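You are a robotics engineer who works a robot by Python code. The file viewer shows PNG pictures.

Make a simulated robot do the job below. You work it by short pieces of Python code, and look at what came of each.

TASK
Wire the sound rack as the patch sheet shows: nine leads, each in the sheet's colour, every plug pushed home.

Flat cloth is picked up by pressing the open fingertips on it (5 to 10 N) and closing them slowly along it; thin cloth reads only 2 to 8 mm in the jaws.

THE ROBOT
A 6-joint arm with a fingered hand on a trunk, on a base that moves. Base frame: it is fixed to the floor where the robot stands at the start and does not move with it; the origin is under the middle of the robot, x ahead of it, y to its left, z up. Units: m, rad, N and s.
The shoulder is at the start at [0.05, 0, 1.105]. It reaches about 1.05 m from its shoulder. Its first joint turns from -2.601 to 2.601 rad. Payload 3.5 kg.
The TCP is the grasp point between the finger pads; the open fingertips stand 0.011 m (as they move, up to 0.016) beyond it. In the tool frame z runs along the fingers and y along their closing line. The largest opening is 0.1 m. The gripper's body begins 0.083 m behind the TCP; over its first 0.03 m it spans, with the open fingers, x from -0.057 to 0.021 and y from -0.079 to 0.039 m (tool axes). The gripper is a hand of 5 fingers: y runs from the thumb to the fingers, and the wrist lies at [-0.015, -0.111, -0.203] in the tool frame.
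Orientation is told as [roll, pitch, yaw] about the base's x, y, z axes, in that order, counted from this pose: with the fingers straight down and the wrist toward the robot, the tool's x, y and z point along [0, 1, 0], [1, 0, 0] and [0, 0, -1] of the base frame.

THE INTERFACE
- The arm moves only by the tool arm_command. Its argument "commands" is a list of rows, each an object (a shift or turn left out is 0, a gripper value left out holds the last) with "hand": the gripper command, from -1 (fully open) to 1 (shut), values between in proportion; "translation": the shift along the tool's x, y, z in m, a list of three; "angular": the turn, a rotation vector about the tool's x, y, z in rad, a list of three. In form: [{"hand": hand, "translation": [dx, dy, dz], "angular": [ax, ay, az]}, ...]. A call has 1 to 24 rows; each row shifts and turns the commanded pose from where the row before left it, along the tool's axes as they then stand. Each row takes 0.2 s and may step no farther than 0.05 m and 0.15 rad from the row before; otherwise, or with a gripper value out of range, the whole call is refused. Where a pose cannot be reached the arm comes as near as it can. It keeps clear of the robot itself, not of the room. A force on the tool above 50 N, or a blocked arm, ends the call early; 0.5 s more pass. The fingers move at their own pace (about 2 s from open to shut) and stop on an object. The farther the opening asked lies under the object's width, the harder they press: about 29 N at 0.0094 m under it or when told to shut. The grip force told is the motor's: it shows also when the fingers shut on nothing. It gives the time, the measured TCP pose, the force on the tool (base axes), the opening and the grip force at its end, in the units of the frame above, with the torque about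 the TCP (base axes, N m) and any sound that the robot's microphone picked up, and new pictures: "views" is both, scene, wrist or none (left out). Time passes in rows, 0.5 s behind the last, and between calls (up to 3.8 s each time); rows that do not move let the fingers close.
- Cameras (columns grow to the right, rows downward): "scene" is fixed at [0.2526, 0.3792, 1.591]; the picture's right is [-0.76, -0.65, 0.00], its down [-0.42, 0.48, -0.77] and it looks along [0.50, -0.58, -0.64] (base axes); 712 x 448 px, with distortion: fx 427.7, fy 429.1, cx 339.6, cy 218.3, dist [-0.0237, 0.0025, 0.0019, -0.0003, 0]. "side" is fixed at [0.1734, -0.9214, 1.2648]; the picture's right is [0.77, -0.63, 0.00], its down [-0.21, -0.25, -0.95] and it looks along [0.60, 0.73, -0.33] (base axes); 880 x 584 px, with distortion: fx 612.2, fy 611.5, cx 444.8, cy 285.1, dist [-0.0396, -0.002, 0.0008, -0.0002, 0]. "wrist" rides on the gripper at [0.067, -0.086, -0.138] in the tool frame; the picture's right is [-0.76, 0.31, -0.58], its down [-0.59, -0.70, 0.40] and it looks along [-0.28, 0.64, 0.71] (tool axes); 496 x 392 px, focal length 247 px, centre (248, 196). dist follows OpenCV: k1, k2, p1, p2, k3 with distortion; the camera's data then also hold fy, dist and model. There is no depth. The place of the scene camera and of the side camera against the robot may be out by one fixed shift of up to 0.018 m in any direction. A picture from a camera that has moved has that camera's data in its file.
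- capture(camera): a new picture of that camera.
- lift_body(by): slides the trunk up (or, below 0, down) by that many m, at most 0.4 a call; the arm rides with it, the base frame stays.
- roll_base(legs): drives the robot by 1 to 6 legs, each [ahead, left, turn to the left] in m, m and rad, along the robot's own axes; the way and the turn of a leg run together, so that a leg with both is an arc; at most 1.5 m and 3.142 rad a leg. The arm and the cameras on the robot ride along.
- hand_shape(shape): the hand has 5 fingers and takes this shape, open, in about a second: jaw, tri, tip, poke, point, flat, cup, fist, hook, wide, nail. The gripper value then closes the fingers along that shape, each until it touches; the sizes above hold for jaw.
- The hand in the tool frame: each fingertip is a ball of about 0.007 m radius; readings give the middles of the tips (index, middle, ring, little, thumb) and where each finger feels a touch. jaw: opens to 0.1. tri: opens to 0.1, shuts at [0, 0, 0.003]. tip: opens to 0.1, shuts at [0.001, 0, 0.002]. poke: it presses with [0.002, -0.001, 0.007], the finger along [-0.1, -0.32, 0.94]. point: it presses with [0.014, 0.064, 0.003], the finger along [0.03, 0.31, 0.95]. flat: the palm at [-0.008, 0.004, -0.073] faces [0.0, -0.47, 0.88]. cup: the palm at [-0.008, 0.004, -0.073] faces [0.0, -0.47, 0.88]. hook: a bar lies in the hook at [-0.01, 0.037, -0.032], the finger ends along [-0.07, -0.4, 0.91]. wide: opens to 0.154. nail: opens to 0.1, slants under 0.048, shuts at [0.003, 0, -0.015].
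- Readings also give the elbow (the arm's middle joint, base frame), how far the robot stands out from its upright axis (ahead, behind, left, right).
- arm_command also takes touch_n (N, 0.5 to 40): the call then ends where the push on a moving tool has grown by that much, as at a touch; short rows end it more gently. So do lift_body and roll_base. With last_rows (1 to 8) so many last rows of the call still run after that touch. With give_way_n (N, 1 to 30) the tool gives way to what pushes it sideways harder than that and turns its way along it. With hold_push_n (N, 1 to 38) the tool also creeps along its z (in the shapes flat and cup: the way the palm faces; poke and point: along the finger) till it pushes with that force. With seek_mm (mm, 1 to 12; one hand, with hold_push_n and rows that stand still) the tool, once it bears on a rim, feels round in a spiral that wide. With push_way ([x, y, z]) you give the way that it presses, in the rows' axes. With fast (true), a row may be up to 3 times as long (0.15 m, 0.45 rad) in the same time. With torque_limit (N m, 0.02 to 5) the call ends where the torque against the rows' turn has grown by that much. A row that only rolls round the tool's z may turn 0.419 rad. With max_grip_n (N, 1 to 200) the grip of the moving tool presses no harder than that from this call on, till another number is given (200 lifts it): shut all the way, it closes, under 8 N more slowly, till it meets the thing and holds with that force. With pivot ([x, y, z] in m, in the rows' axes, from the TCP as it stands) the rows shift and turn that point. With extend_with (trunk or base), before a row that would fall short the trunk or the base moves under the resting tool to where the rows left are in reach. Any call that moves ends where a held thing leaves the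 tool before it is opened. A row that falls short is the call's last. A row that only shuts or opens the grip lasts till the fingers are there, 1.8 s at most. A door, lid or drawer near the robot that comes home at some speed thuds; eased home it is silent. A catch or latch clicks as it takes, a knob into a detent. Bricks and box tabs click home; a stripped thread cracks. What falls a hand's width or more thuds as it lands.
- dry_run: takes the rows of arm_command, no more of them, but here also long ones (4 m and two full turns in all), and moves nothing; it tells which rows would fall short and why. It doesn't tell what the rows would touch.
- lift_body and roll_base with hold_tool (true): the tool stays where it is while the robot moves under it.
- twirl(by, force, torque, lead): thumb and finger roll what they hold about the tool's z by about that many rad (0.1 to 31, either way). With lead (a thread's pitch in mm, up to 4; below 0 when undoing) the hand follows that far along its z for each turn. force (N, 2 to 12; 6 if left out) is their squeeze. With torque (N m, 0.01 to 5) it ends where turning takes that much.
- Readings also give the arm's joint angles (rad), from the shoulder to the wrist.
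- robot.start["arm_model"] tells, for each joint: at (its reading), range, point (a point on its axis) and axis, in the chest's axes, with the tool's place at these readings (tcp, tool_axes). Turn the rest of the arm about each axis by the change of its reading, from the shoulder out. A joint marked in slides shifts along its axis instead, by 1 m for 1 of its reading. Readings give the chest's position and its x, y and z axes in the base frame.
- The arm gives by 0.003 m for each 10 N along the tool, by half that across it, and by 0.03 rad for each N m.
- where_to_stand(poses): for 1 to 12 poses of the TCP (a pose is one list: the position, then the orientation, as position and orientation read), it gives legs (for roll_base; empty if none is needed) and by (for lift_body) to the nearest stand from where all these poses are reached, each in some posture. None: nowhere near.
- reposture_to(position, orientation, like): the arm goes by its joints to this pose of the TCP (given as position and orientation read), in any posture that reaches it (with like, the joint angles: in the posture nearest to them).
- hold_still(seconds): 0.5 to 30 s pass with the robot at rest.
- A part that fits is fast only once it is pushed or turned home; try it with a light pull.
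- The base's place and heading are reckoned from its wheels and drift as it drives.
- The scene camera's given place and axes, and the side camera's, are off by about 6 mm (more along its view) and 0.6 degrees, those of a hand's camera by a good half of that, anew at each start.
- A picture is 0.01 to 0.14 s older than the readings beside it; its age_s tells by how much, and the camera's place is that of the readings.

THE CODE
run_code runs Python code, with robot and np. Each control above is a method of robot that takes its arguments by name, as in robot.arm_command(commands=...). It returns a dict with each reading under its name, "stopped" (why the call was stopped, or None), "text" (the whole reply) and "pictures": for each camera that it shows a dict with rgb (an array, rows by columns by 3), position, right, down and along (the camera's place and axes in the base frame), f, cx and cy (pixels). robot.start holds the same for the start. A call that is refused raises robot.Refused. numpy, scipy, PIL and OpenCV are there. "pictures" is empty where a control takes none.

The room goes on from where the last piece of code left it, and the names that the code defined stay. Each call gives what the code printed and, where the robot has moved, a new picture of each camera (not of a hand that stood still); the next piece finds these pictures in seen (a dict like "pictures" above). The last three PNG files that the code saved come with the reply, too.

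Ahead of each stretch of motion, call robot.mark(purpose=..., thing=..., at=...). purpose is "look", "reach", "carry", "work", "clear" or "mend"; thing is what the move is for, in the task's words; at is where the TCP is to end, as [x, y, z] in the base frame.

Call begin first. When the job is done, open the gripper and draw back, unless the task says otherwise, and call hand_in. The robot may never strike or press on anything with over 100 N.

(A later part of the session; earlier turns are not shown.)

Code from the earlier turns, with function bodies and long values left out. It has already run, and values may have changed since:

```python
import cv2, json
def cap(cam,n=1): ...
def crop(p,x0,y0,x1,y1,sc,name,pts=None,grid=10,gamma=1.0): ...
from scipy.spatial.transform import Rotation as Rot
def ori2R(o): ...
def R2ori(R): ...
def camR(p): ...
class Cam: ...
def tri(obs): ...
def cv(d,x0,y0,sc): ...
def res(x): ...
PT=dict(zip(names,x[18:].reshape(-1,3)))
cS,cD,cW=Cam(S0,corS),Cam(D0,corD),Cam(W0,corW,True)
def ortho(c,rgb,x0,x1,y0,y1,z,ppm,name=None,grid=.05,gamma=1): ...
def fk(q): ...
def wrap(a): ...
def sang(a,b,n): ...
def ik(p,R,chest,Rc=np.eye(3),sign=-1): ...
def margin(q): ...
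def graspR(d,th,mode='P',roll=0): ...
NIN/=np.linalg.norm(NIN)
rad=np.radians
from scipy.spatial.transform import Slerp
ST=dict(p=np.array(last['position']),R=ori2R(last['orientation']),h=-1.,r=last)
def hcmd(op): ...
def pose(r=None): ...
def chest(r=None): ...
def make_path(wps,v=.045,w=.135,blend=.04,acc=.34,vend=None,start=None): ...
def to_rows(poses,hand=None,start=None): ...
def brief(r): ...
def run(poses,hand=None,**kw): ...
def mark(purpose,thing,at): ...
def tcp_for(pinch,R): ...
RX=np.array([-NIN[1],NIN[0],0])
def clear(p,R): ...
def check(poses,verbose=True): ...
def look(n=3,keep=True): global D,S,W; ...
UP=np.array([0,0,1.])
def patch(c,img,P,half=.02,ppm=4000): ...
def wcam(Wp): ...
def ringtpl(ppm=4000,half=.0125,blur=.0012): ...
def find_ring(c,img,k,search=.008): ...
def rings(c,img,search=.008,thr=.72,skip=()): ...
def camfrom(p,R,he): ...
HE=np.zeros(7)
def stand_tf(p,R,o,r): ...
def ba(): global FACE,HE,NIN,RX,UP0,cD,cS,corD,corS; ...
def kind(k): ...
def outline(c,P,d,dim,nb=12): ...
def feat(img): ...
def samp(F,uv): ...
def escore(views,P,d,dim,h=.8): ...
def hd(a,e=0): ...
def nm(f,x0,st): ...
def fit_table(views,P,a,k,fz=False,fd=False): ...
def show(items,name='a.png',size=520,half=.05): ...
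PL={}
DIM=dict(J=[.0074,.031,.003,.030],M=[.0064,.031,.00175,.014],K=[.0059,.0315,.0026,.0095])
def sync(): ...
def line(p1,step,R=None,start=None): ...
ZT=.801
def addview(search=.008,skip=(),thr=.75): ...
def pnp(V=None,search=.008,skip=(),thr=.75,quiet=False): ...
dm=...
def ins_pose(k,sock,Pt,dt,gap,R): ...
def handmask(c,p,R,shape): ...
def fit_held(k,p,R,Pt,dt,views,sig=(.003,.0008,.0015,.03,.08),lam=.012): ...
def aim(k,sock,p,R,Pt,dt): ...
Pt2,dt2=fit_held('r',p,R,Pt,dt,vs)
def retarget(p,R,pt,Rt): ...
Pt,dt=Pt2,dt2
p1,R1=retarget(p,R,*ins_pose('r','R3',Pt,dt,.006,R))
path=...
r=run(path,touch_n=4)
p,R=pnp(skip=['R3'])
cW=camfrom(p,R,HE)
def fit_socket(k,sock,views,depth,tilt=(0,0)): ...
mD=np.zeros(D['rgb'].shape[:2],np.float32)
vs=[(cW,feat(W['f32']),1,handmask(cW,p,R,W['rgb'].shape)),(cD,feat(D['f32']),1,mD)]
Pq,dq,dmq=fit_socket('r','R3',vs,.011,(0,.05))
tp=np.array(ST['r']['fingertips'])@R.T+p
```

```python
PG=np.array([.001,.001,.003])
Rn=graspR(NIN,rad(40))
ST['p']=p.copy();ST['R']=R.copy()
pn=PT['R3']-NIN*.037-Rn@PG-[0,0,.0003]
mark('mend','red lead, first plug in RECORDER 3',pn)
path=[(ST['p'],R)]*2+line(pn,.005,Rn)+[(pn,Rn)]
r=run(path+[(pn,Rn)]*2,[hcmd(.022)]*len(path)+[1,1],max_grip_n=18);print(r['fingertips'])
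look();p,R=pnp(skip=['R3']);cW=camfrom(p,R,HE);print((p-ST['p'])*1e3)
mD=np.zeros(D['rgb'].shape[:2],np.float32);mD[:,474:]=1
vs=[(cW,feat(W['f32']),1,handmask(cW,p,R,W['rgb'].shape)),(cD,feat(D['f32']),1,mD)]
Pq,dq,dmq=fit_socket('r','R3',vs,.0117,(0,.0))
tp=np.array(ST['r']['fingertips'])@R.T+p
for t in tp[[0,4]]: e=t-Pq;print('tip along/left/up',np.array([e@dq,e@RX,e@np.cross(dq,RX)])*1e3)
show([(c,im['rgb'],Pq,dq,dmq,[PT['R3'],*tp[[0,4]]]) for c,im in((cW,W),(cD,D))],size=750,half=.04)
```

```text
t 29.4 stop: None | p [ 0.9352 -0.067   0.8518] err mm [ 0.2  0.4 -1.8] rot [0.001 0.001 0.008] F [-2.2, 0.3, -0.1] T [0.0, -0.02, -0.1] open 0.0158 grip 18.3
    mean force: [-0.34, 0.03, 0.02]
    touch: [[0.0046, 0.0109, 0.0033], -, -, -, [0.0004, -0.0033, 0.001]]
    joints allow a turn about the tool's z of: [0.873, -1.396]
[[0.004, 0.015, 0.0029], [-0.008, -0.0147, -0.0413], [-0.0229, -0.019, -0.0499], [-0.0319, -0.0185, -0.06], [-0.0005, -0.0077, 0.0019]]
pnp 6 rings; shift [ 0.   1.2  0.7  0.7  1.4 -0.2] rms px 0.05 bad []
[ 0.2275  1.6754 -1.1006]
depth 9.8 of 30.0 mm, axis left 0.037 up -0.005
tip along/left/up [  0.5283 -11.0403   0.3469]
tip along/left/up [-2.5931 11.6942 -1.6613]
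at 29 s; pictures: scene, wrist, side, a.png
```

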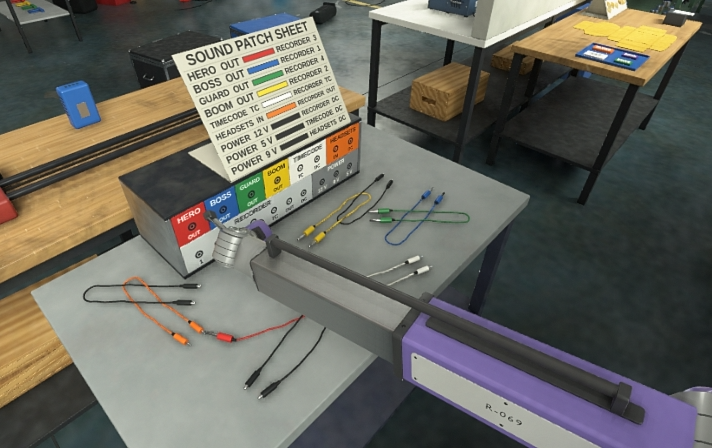

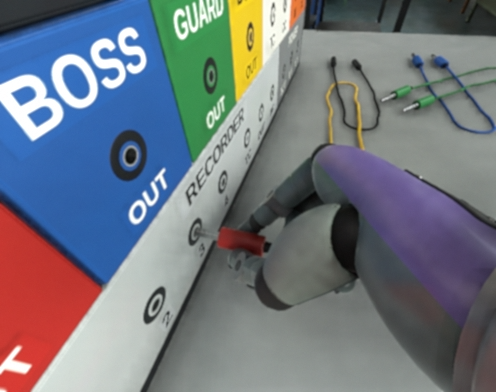

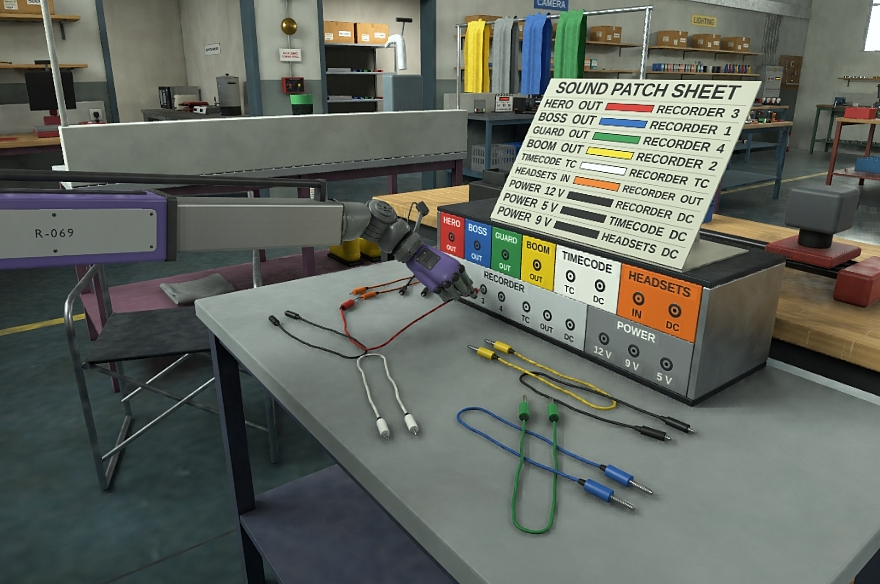

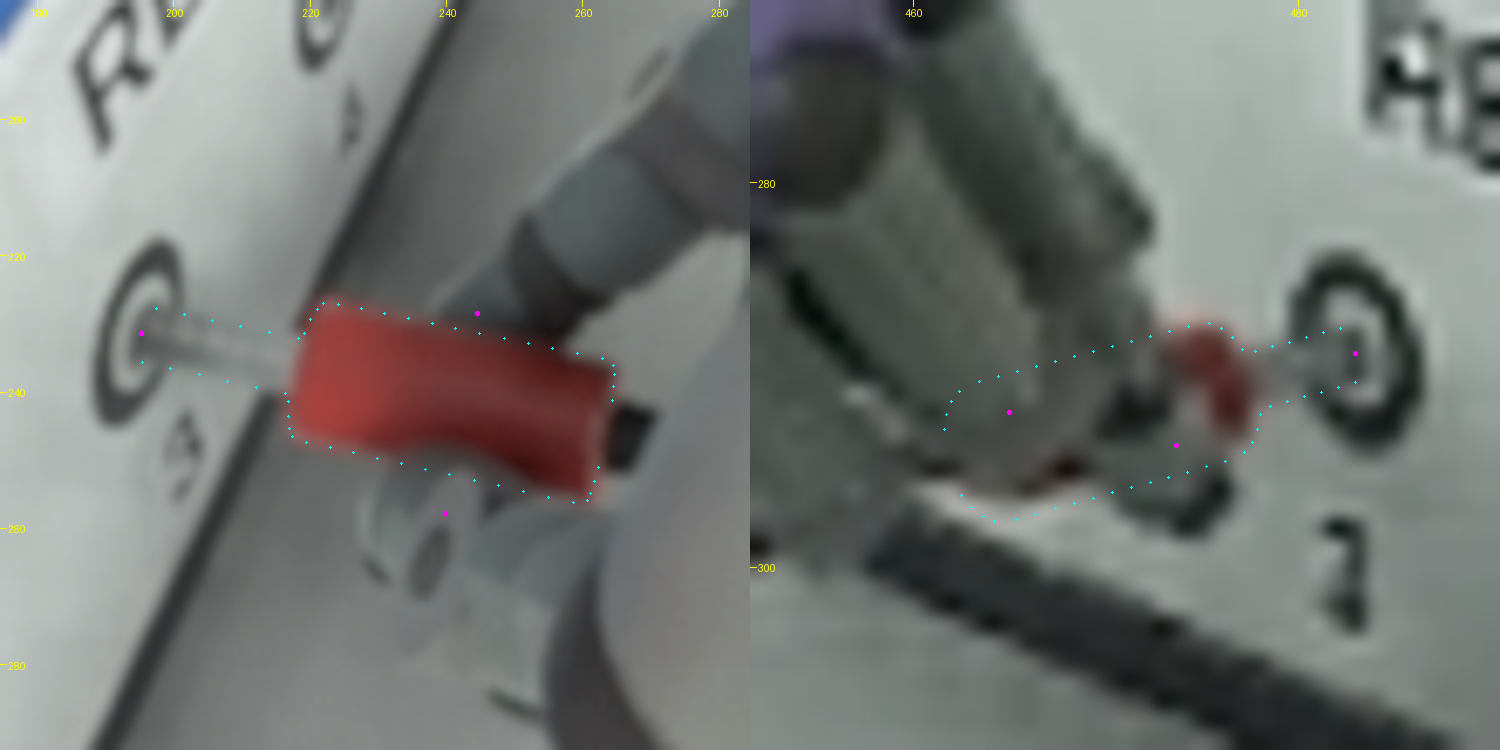

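```python
p1=ST['p']+NIN*.002-[0,0,.0004]
path=[(p1,Rn)]+line(p1+NIN*.023,.0025,start=(p1,Rn))
mark('work','red lead, first plug into RECORDER 3',path[-1][0])
r=run(path,touch_n=12);print(r['fingertips'])
look();p,R=pnp(skip=['R3']);cW=camfrom(p,R,HE);print((p-ST['p'])*1e3)
vs=[(cW,feat(W['f32']),1,handmask(cW,p,R,W['rgb'].shape))]
Pq,dq,dmq=fit_socket('r','R3',vs,.028,(0,.0))
tp=np.array(ST['r']['fingertips'])@R.T+p
for t in tp[[0,4]]: e=t-Pq;print('tip along/left/up',np.array([e@dq,e@RX,e@np.cross(dq,RX)])*1e3)
show([(c,im['rgb'],Pq,dq,dmq,[PT['R3'],*tp[[0,4]]]) for c,im in((cW,W),(cD,D))],size=750,half=.04)
```

```text
t 31.4 stop: stopped in row 8: the force on the tool changed by as much as was asked; the commanded pose now lies on the row's line, as far along as the tool got | p [ 0.9435 -0.0671  0.8504] err mm [-16.5   1.4  -2.8] rot [-0.003 -0.002  0.011] F [-5.0, 2.3, 1.5] T [-0.01, -0.03, -0.06] open 0.016 grip 18.4
    touch: [[0.0041, 0.0105, 0.0032], -, -, -, [0.0005, -0.0043, 0.0012]]
    joints allow a turn about the tool's z of: [0.698, -1.396]
    stopped in row 8: the force on the tool changed by as much as was asked; the commanded pose now lies on the row's line, as far along as the tool got
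[[0.0035, 0.0139, 0.0031], [-0.0078, -0.0161, -0.0489], [-0.0231, -0.0199, -0.0548], [-0.0319, -0.017, -0.063], [0.0002, -0.0089, 0.0019]]
pnp 5 rings; shift [-0.2  0.8  0.3  0.7  0.1  0.6] rms px 0.09 bad []
[-0.1752  0.7808  0.3099]
depth 31.8 of 30.0 mm, axis left 0.065 up 0.031
tip along/left/up [-13.8967 -10.5748  -0.927 ]
tip along/left/up [-15.5092  12.2636  -1.889 ]
at 31 s; pictures: scene, wrist, side, a.png
```

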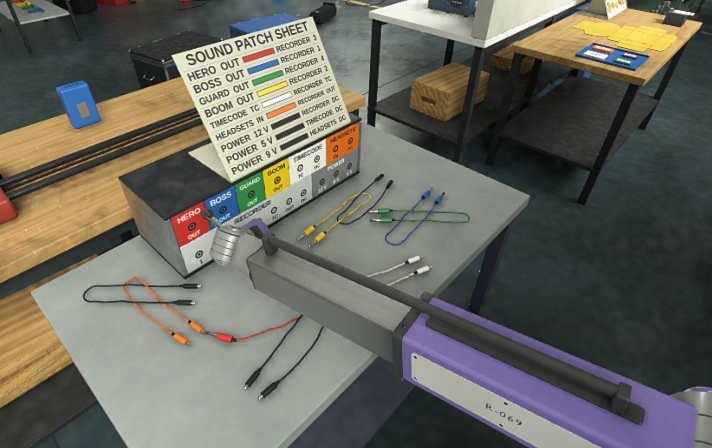

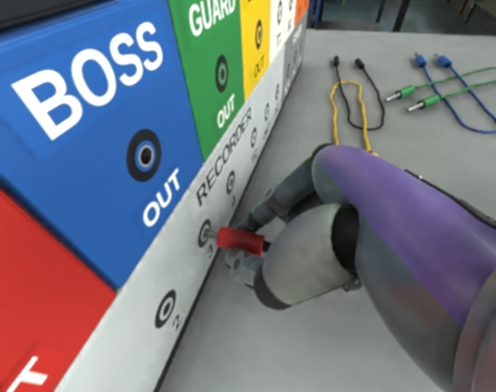

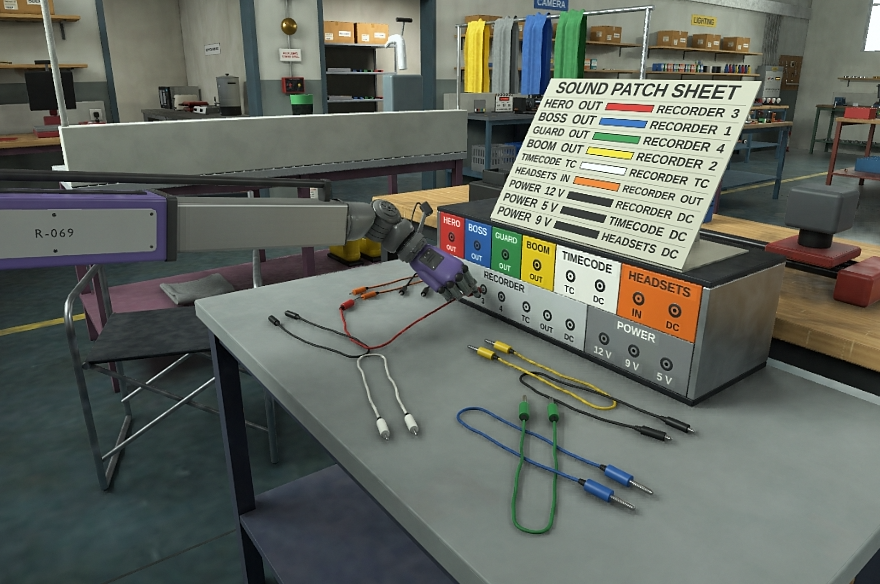

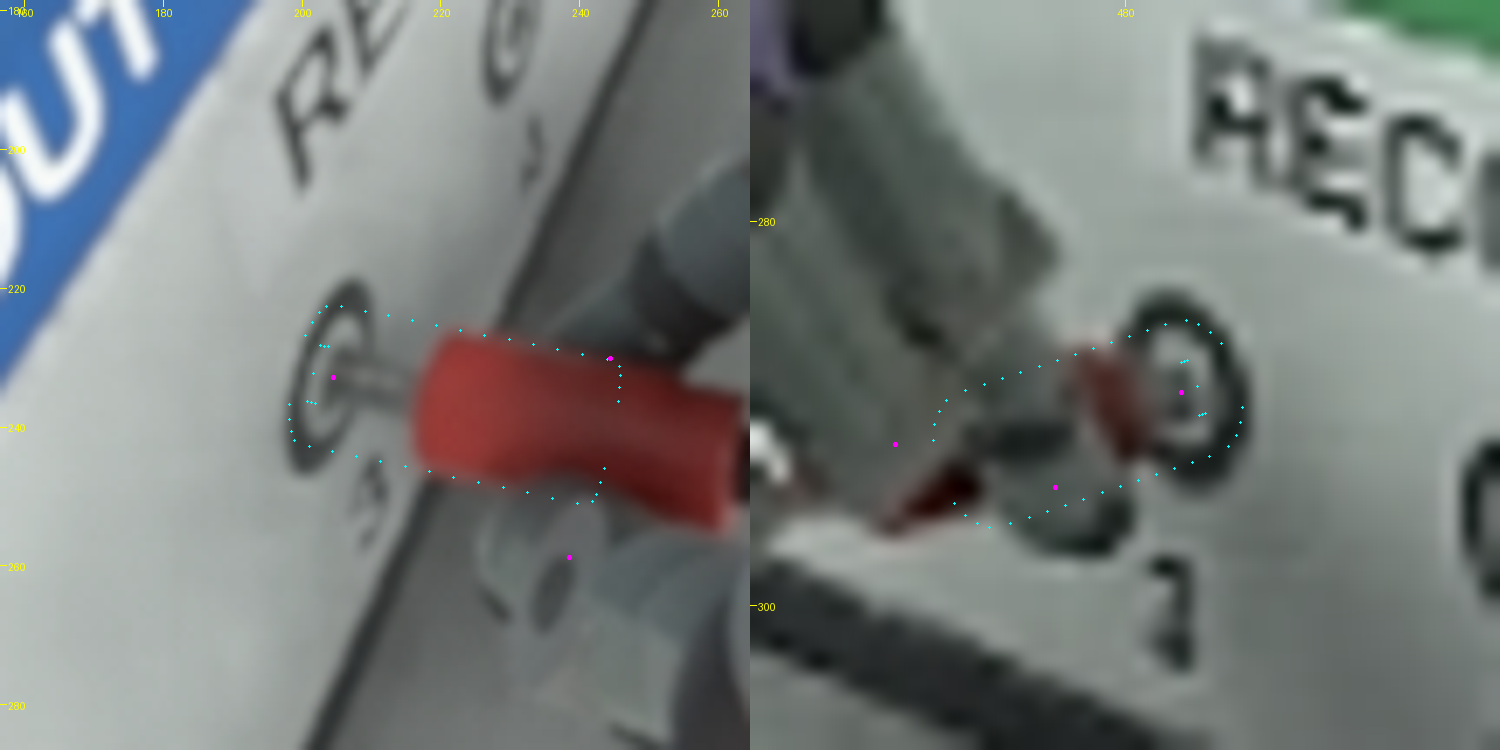

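```python
ST['p']=p.copy();ST['R']=R.copy()
p1=ST['p']+RX*.001+[0,0,.0005]
path=[(p1,R)]+line(p1+NIN*.016,.0015,start=(p1,R))
mark('work','red lead, first plug into RECORDER 3',path[-1][0])
r=run(path,touch_n=16,give_way_n=1.5);print(r['fingertips'])
def sock_view(k,sock,depth,size=750):
    global p,R,cW,Pq,dq,dmq
    look();p,R=pnp(skip=[sock]);cW=camfrom(p,R,HE);print('true-cmd',((p-ST['p'])*1e3).round(1))
    vs=[(cW,feat(W['f32']),1,handmask(cW,p,R,W['rgb'].shape))]
    Pq,dq,dmq=fit_socket(k,sock,vs,depth,(0,.0))
    tp=np.array(ST['r']['fingertips'])@R.T+p
    for t in tp[[0,4]]: e=t-PT[sock];print('fingertip back/left/up from the socket',(np.array([-e@NIN,e@RX,e[2]])*1e3).round(1))
    show([(c,im['rgb'],Pq,dq,dmq,[PT[sock],*tp[[0,4]]]) for c,im in((cW,W),(cD,D))],size=size,half=.04)
sock_view('r','R3',.028)
```

```text
t 34.2 stop: stopped in row 12: the force on the tool changed by as much as was asked; the commanded pose now lies on the row's line, as far along as the tool got | p [ 0.9525 -0.0672  0.8512] err mm [-6.9 -1.2 -0. ] rot [-0.002  0.003 -0.004] F [-3.1, 0.0, -0.4] T [-0.01, -0.03, -0.05] open 0.0163 grip 18.0
    touch: [[0.002, 0.01, 0.0014], -, -, -, [-0.0025, -0.0037, 0.0002]]
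    joints allow a turn about the tool's z of: [0.524, -1.396]
    stopped in row 12: the force on the tool changed by as much as was asked; the commanded pose now lies on the row's line, as far along as the tool got
[[0.0012, 0.0127, 0.0029], [-0.0078, -0.0161, -0.0489], [-0.0231, -0.0199, -0.0548], [-0.0319, -0.017, -0.063], [-0.004, -0.0098, 0.0012]]
pnp 3 rings; shift [-0.4  0.2  0.   2.4  0.4  1.3] rms px 0.06 bad []
true-cmd [-0.4  0.2  0. ]
depth 31.7 of 30.0 mm, axis left 0.066 up 0.029
fingertip back/left/up from the socket [ 19.9 -10.5  -2.6]
fingertip back/left/up from the socket [24.8 12.  -4.5]
at 34 s; pictures: scene, wrist, side, a.png
```

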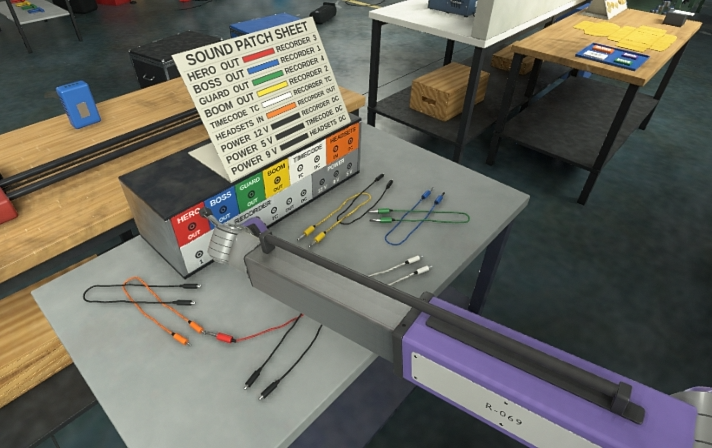

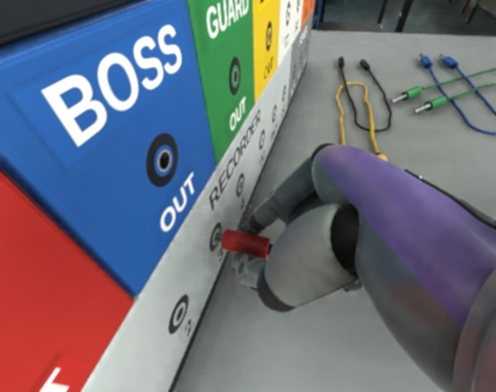

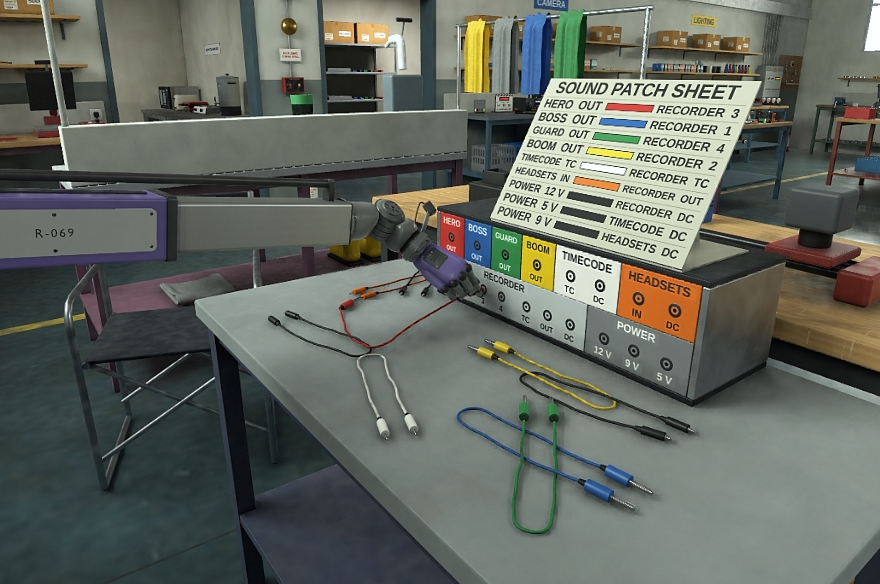

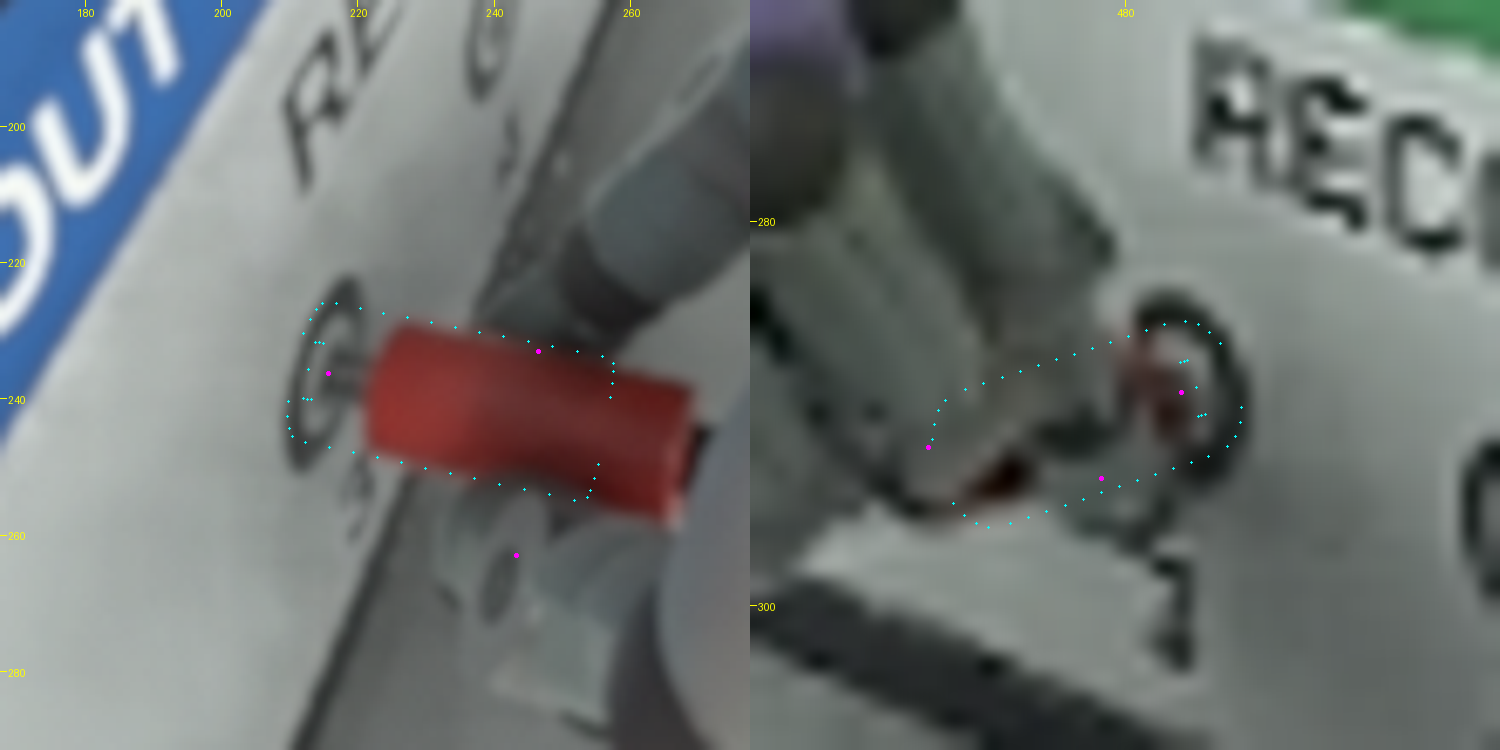

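```python
PG=np.array([.0005,.001,.003])
ST['p']=p.copy();ST['R']=R.copy()
pn=PT['R3']-NIN*.045-Rn@PG+[0,0,.001]
mark('work','red lead, first plug in RECORDER 3',pn)
path=[(ST['p'],R)]+line(pn,.007,Rn)
r=run(path+[(pn,Rn)]*2,[hcmd(.022)]*len(path)+[1,1],max_grip_n=10);print(r['fingertips'])
sock_view('r','R3',.024)
```

```text
t 37.9 stop: None | p [ 0.9282 -0.0682  0.8531] err mm [ 0.8 -1.1 -2.1] rot [ 0.004 -0.002  0.   ] F [-0.5, -0.1, 0.0] T [0.02, 0.02, -0.03] open 0.0171 grip 2.6
    mean force: [-0.14, -0.01, 0.16]
    joints allow a turn about the tool's z of: [1.047, -1.396]
[[0.0015, 0.011, 0.0034], [-0.0085, -0.0124, -0.0327], [-0.0236, -0.0169, -0.0413], [-0.0328, -0.0159, -0.0486], [0.0007, -0.0112, 0.0035]]
pnp 7 rings; shift [-0.6  0.7  1.2  1.4  1.  -0.3] rms px 0.05 bad []
true-cmd [ 0.3 -0.4 -0.9]
depth 24.2 of 30.0 mm, axis left 0.095 up 0.163
fingertip back/left/up from the socket [ 43.7 -10.4   0.4]
fingertip back/left/up from the socket [44.3 11.8 -0.1]
at 38 s; pictures: scene, wrist, side, a.png
```

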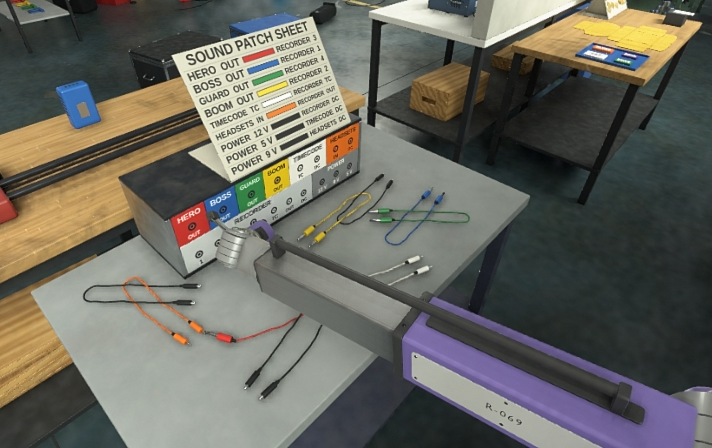

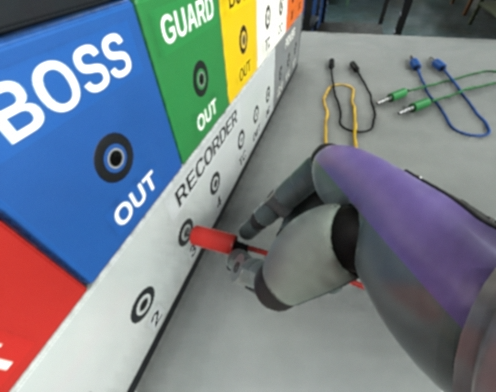

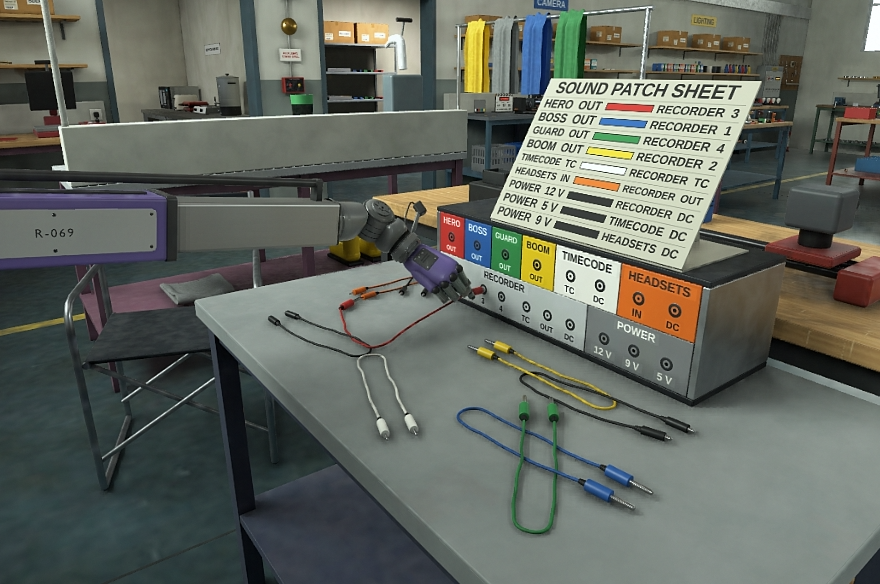

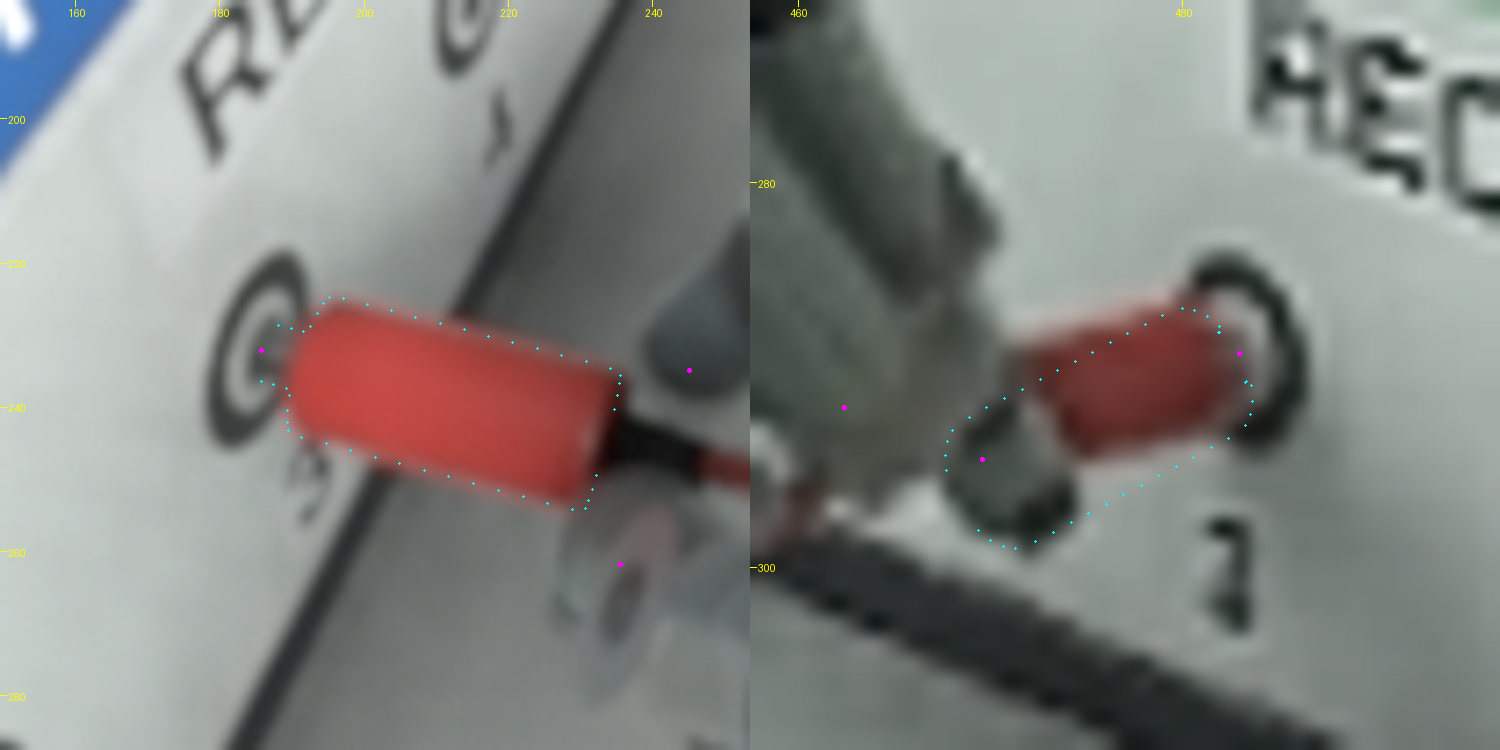

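```python
p0=ST['p']+[0,0,.0005]
path=[(p0,Rn)]*2+line(p0+NIN*.018+[0,0,.0015],.0015,start=(p0,Rn))
mark('work','red lead, first plug home in RECORDER 3',path[-1][0])
r=run(path,hcmd(.003),touch_n=28,max_grip_n=200);print(r['fingertips'])
def fit_socket(k,sock,views,depth,tilt=(0,0),sig=.03):
    dm=np.array(DIM[kind(k)])
    def un(x):
        a=NIN+x[1]*RX+x[2]*UP;a/=np.linalg.norm(a); dd=dm.copy();dd[3]=max(dm[3]-x[0],.0005)
        return PT[sock]-a*(dm[3]-x[0]+dm[1]/2),a,dd
    f=lambda x,h:-escore(views,*un(x),h)+.02*((x[1]/sig)**2+(x[2]/sig)**2)
    best=min((nm(lambda x:f(x,1.),np.r_[depth+e,tilt],[.0015,.02,.02]) for e in(-.008,-.004,0,.002)),key=lambda o:o.fun);x=best.x
    print('depth %.1f of %.1f mm, axis left %.3f up %.3f'%(x[0]*1e3,dm[3]*1e3,x[1],x[2])); return un(x)
sock_view('r','R3',.029)
```

```text
t 41.9 stop: None | p [ 0.9417 -0.0686  0.8588] err mm [-3.7 -0.7  1.6] rot [ 0.006 -0.002 -0.002] F [-13.6, 2.3, 1.4] T [0.01, 0.1, 0.04] open 0.0024 grip 0.9
    touch: [[-0.002, 0.0083, 0.005], -, -, -, [-0.0034, -0.0061, 0.007]]
    joints allow a turn about the tool's z of: [0.698, -3.316]
    heard: snap
[[-0.0001, 0.0132, 0.0025], [-0.0091, -0.0107, -0.0349], [-0.0239, -0.0179, -0.0425], [-0.0331, -0.0162, -0.0498], [-0.0061, -0.0086, 0.0043]]
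pnp 5 rings; shift [-1.2  1.   0.6 -0.2 -0.5  0.7] rms px 0.07 bad []
true-cmd [-4.8  0.3  2.2]
depth 31.7 of 30.0 mm, axis left -0.015 up 0.011
fingertip back/left/up from the socket [ 32.6 -12.1   5.1]
fingertip back/left/up from the socket [36.1  9.7 -0. ]
at 42 s; pictures: scene, wrist, side, a.png
```

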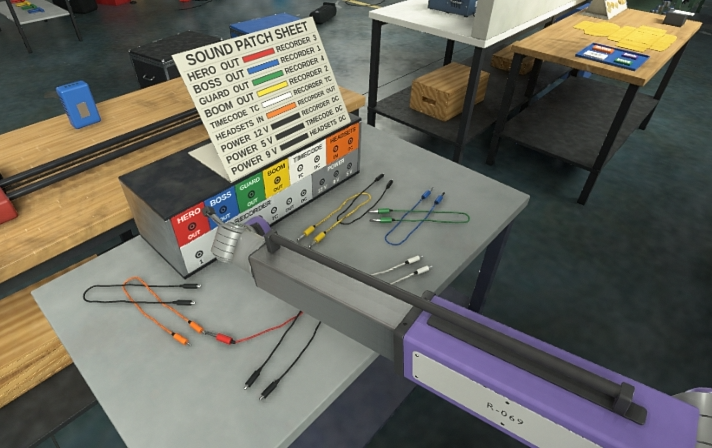

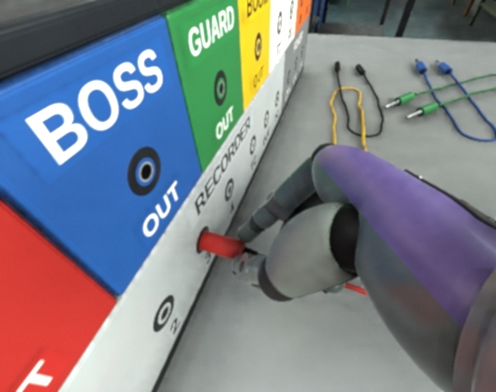

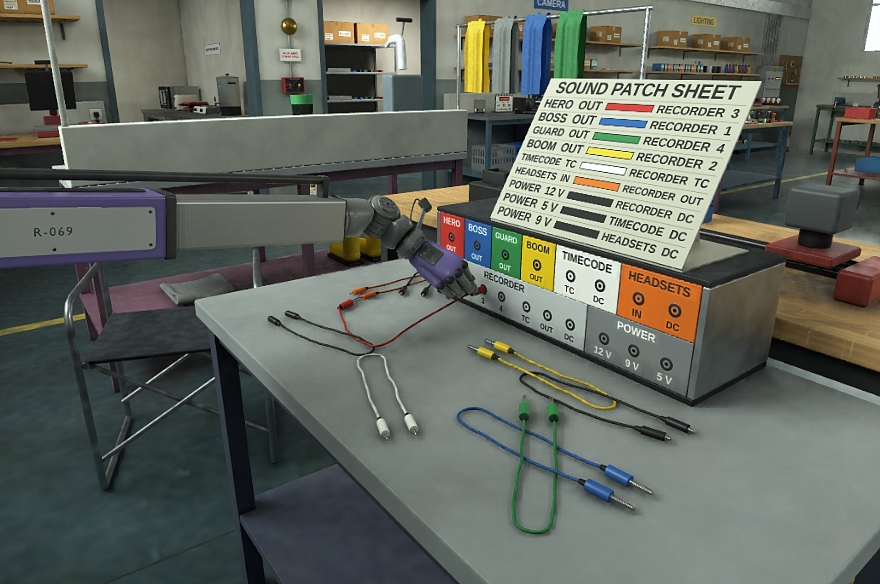

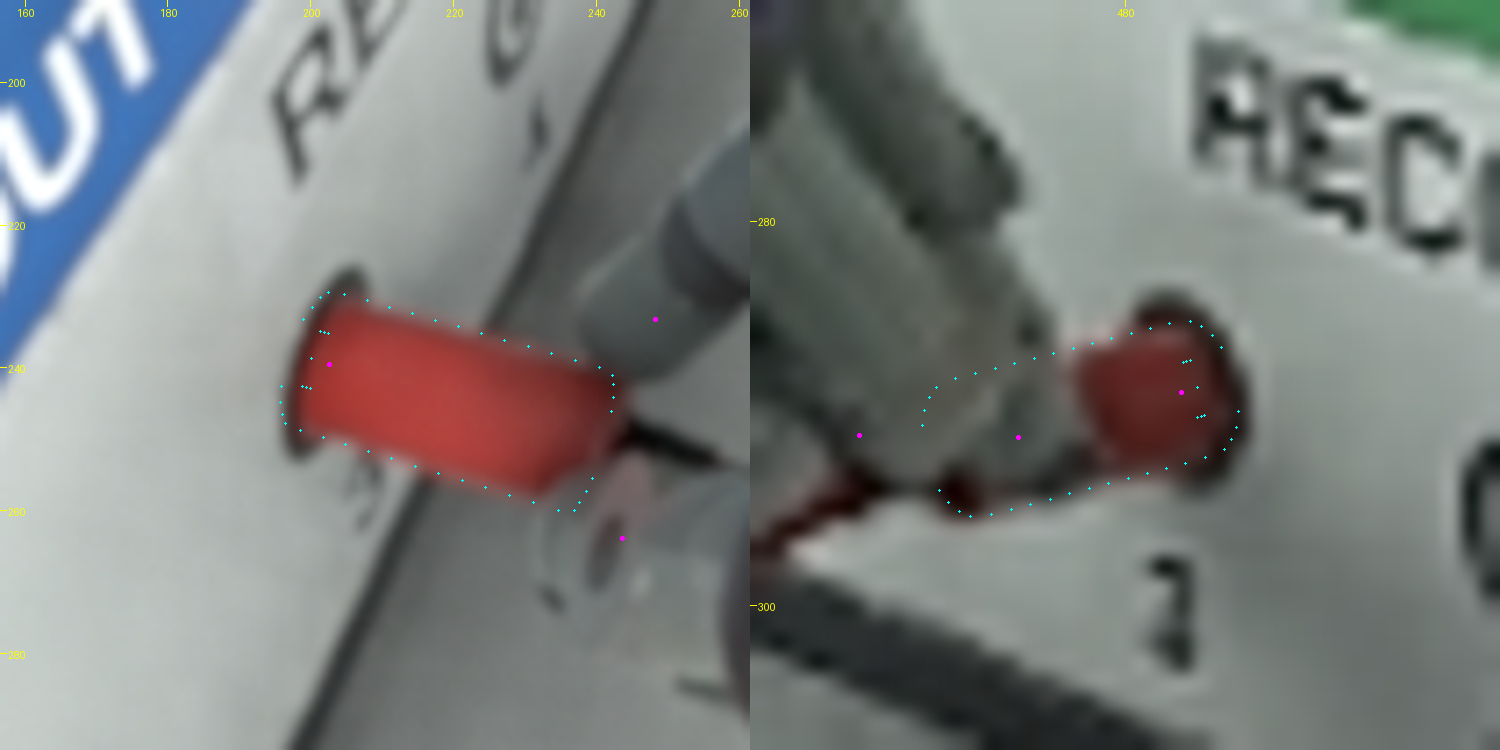

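```python
DONE={'R3':'r'}
def maps(x0=.48,x1=1.15,y0=-.7,y1=.32,ppm=1450,which='SD'):
    if 'S' in which: ortho(cS,S['rgb'],x0,x1,y0,y1,ZT+.005,ppm,'b.png')
    if 'D' in which: ortho(cD,D['rgb'],x0,x1,y0,y1,ZT+.005,ppm,'c.png')
maps()
```

```text
at 42 s; pictures: b.png, c.png
```

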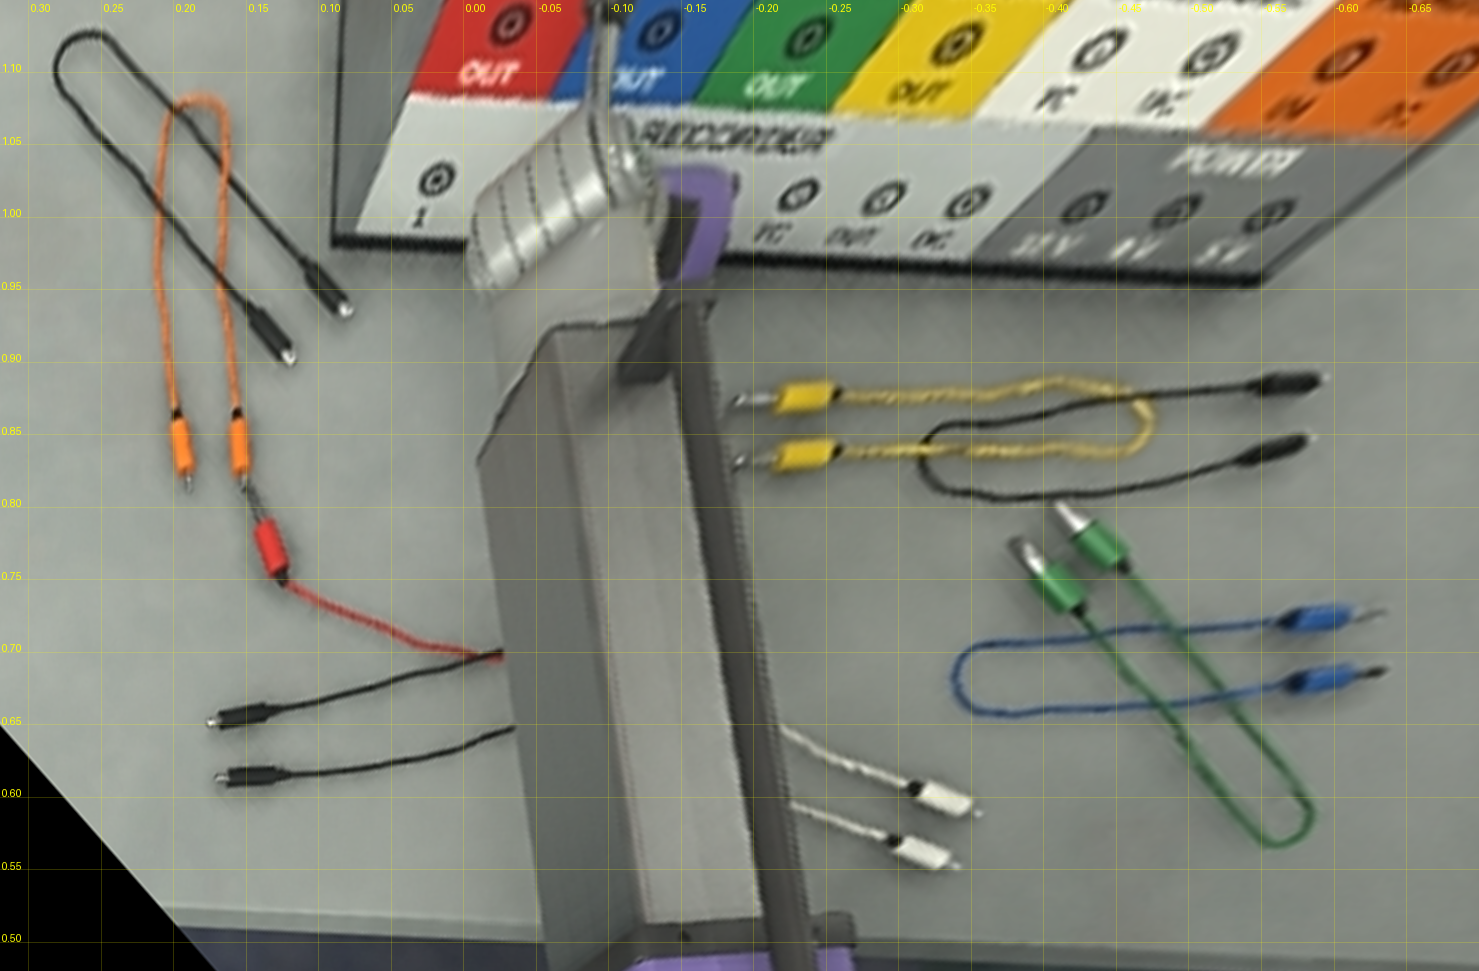

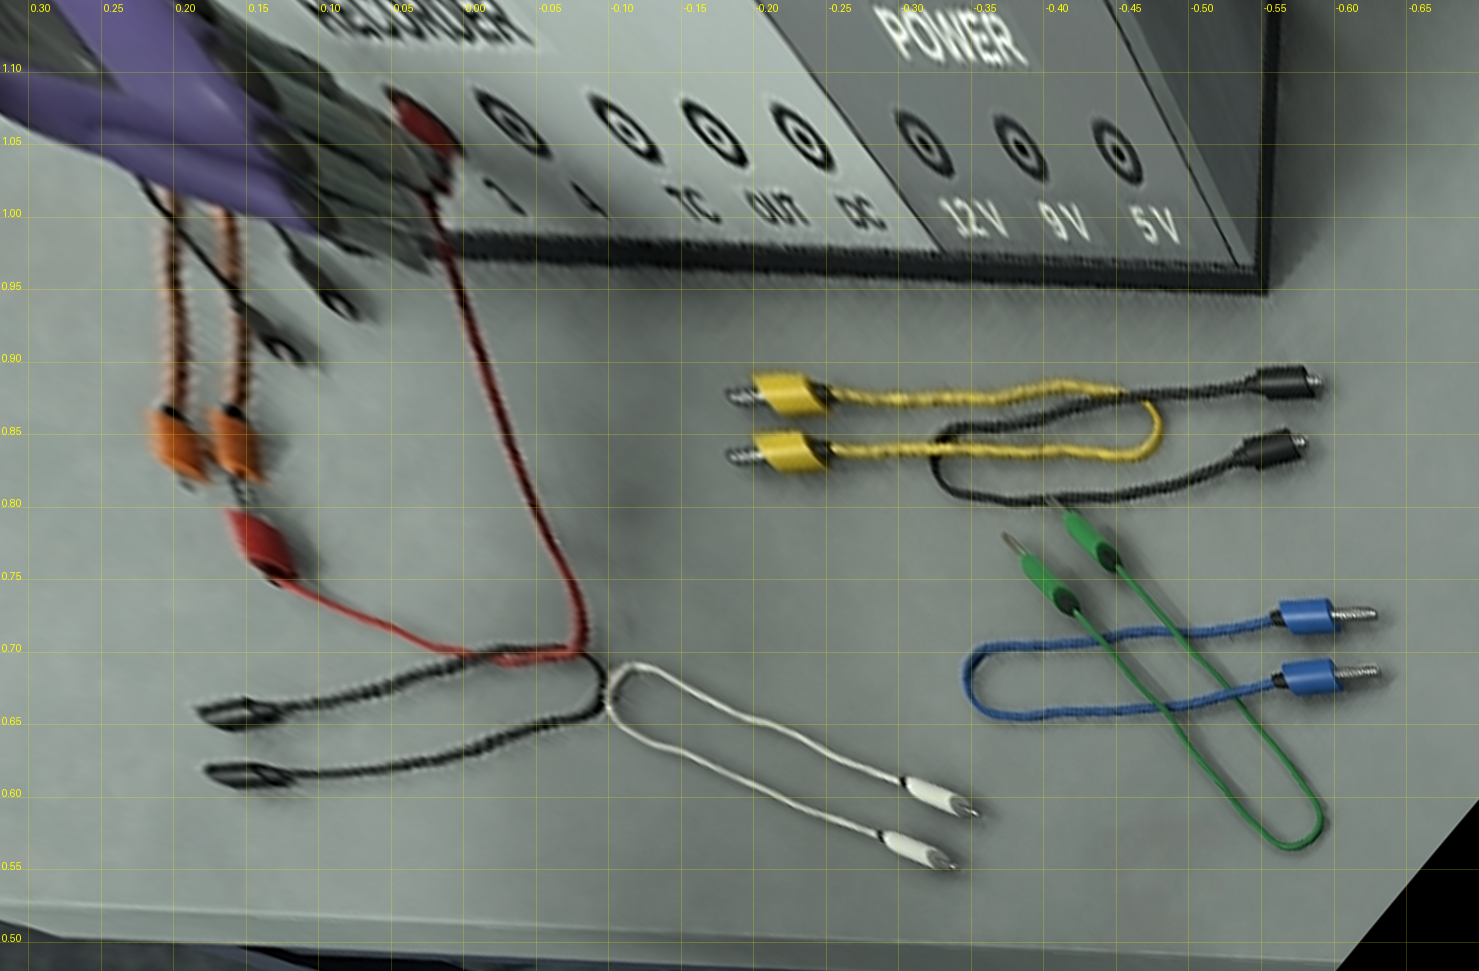

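```python
def refit(k,xy,dxy,cams='SD',showit=True):
    vs=[];it=[]
    if 'S' in cams: vs.append((cS,feat(S['f32']),1));it.append((cS,S['rgb']))
    if 'D' in cams: vs.append((cD,feat(D['f32']),1));it.append((cD,D['rgb']))
    if 'W' in cams: vs.append((cW,feat(W['f32']),1.5,handmask(cW,p,R,W['rgb'].shape)));it.append((cW,W['rgb']))
    P,d,dm=fit_table(vs,xy,np.arctan2(dxy[1],dxy[0]),k);PL[k]=(P,d);print(k,P,d)
    return [(c,im,P,d,dm) for c,im in it]
it=refit('r2',(.772,.133),(.93,.36))+refit('B1',(.657,.152),(-.13,1))+refit('B2',(.615,.147),(-.03,1))
show(it,size=400)
def table(chs,ks,socks=('HERO','R1','RDC','P12','TDC','HDC','P5'),th=40,mode='P'):
    for ch in chs:
        ch=np.array(ch);o=[]
        for k in ks:
            P,d=PL[k];Rg=graspR(d,rad(th),mode,.04 if mode=='P' else -.04);m=margin(ik(tcp_for(P,Rg),Rg,ch));o.append(f'{k} {m[0]:.2f}/{m[1]}')
        for k in socks:
            m=margin(ik(PT[k]-NIN*.018,graspR(NIN,rad(th),mode),ch));o.append(f'{k} {m[0]:.2f}/{m[1]}')
        print(ch,'  '.join(o))
table([[0,0,1.0],[0,0,1.105],[0,0,1.21],[.06,-.08,1.105],[.06,-.08,1.21],[.08,-.18,1.105],[.08,-.18,1.21],[.1,-.28,1.105],[.1,-.28,1.21],[.15,0,1.105],[.15,0,1.21]],['w1','w2','y1','y2','b1','b2','g1','g2','r2','B1','B2','C2','o1','o2'])
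```

```text
r2 [0.7704 0.1334 0.8084] [0.9303 0.3667 0.    ]
B1 [0.6556 0.1522 0.8069] [-0.1888  0.982   0.    ]
B2 [0.6139 0.1466 0.8069] [-0.0518  0.9987  0.    ]
[0. 0. 1.] w1 -0.18/5  w2 -0.18/5  y1 -0.01/3  y2 0.15/3  b1 -0.32/3  b2 -0.11/3  g1 0.46/3  g2 0.71/3  r2 0.49/3  B1 0.26/3  B2 -0.06/3  C2 -0.62/3  o1 -0.68/3  o2 -0.74/3  HERO 0.08/3  R1 0.10/3  RDC 0.15/3  P12 0.06/3  TDC 0.06/3  HDC -0.18/3  P5 -0.15/3
[0.    0.    1.105] w1 -0.07/5  w2 -0.06/5  y1 -0.06/3  y2 0.09/3  b1 -0.37/3  b2 -0.17/3  g1 0.40/3  g2 0.64/3  r2 0.57/3  B1 0.35/3  B2 0.04/3  C2 -0.67/3  o1 -0.73/3  o2 -0.79/3  HERO 0.11/3  R1 0.07/3  RDC 0.11/3  P12 0.02/3  TDC 0.08/3  HDC -0.16/3  P5 -0.19/3
[0.   0.   1.21] w1 0.05/5  w2 0.06/5  y1 -0.19/3  y2 -0.04/3  b1 -0.49/3  b2 -0.29/3  g1 0.26/3  g2 0.49/3  r2 0.50/1  B1 0.47/1  B2 0.25/3  C2 -0.78/3  o1 -0.84/3  o2 -0.89/3  HERO 0.06/3  R1 -0.04/3  RDC 0.01/3  P12 -0.08/3  TDC 0.03/3  HDC -0.20/3  P5 -0.29/3
[ 0.06  -0.08   1.105] w1 -0.09/5  w2 -0.08/5  y1 0.37/3  y2 0.53/3  b1 0.07/3  b2 0.17/6  g1 0.68/1  g2 0.55/3  r2 0.45/3  B1 0.08/3  B2 -0.21/3  C2 -0.25/3  o1 -0.48/3  o2 -0.56/3  HERO 0.29/3  R1 0.25/3  RDC 0.48/3  P12 0.42/3  TDC 0.48/3  HDC 0.28/3  P5 0.25/3
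[ 0.06 -0.08  1.21] w1 0.04/5  w2 0.06/5  y1 0.24/3  y2 0.39/3  b1 -0.05/3  b2 0.07/6  g1 0.53/1  g2 0.50/1  r2 0.47/6  B1 0.29/3  B2 0.02/3  C2 -0.37/3  o1 -0.59/3  o2 -0.68/3  HERO 0.24/3  R1 0.15/3  RDC 0.36/3  P12 0.31/3  TDC 0.42/3  HDC 0.23/3  P5 0.14/3
[ 0.08  -0.18   1.105] w1 -0.14/5  w2 -0.13/5  y1 0.64/3  y2 0.69/1  b1 0.05/6  b2 0.08/6  g1 0.43/3  g2 0.20/3  r2 0.55/6  B1 0.11/3  B2 -0.15/3  C2 0.00/3  o1 -0.49/3  o2 -0.60/3  HERO 0.20/3  R1 0.16/3  RDC 0.62/3  P12 0.61/3  TDC 0.66/3  HDC 0.55/3  P5 0.51/3
[ 0.08 -0.18  1.21] w1 0.00/5  w2 0.02/5  y1 0.49/3  y2 0.53/1  b1 -0.05/6  b2 -0.03/6  g1 0.48/1  g2 0.39/3  r2 0.39/6  B1 0.31/3  B2 0.07/3  C2 -0.12/3  o1 -0.60/3  o2 -0.71/3  HERO 0.15/3  R1 0.05/3  RDC 0.50/3  P12 0.49/3  TDC 0.60/3  HDC 0.50/3  P5 0.40/3
[ 0.1   -0.28   1.105] w1 -0.18/5  w2 -0.17/5  y1 0.68/1  y2 0.64/3  b1 -0.05/6  b2 -0.03/6  g1 0.12/3  g2 -0.08/3  r2 0.47/6  B1 0.24/3  B2 0.01/3  C2 0.03/6  o1 -0.56/3  o2 -0.70/3  HERO 0.04/3  R1 0.00/3  RDC 0.68/6  P12 0.73/3  TDC 0.77/3  HDC 0.76/3  P5 0.72/3
[ 0.1  -0.28  1.21] w1 -0.03/5  w2 -0.01/5  y1 0.53/1  y2 0.51/1  b1 -0.13/6  b2 -0.13/6  g1 0.32/3  g2 0.13/3  r2 0.34/6  B1 0.43/3  B2 0.22/3  C2 -0.06/6  o1 -0.67/3  o2 -0.80/3  HERO -0.00/3  R1 -0.10/3  RDC 0.54/6  P12 0.59/1  TDC 0.71/3  HDC 0.70/3  P5 0.60/1
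[0.15  0.    1.105] w1 0.01/5  w2 0.03/5  y1 0.57/3  y2 0.69/1  b1 0.22/6  b2 0.26/6  g1 0.68/1  g2 0.50/3  r2 -0.10/3  B1 -0.37/3  B2 -0.66/3  C2 -0.01/3  o1 0.01/3  o2 -0.06/3  HERO 0.72/6  R1 0.61/6  RDC 0.74/1  P12 0.71/3  TDC 0.79/3  HDC 0.49/3  P5 0.46/3
[0.15 0.   1.21] w1 0.14/6  w2 0.15/6  y1 0.43/3  y2 0.54/1  b1 0.12/3  b2 0.15/6  g1 0.52/1  g2 0.49/1  r2 0.11/3  B1 -0.12/3  B2 -0.38/3  C2 -0.14/3  o1 -0.12/3  o2 -0.18/3  HERO 0.59/6  R1 0.47/6  RDC 0.59/1  P12 0.59/3  TDC 0.72/1  HDC 0.44/3  P5 0.34/3
at 42 s; pictures: a.png
```

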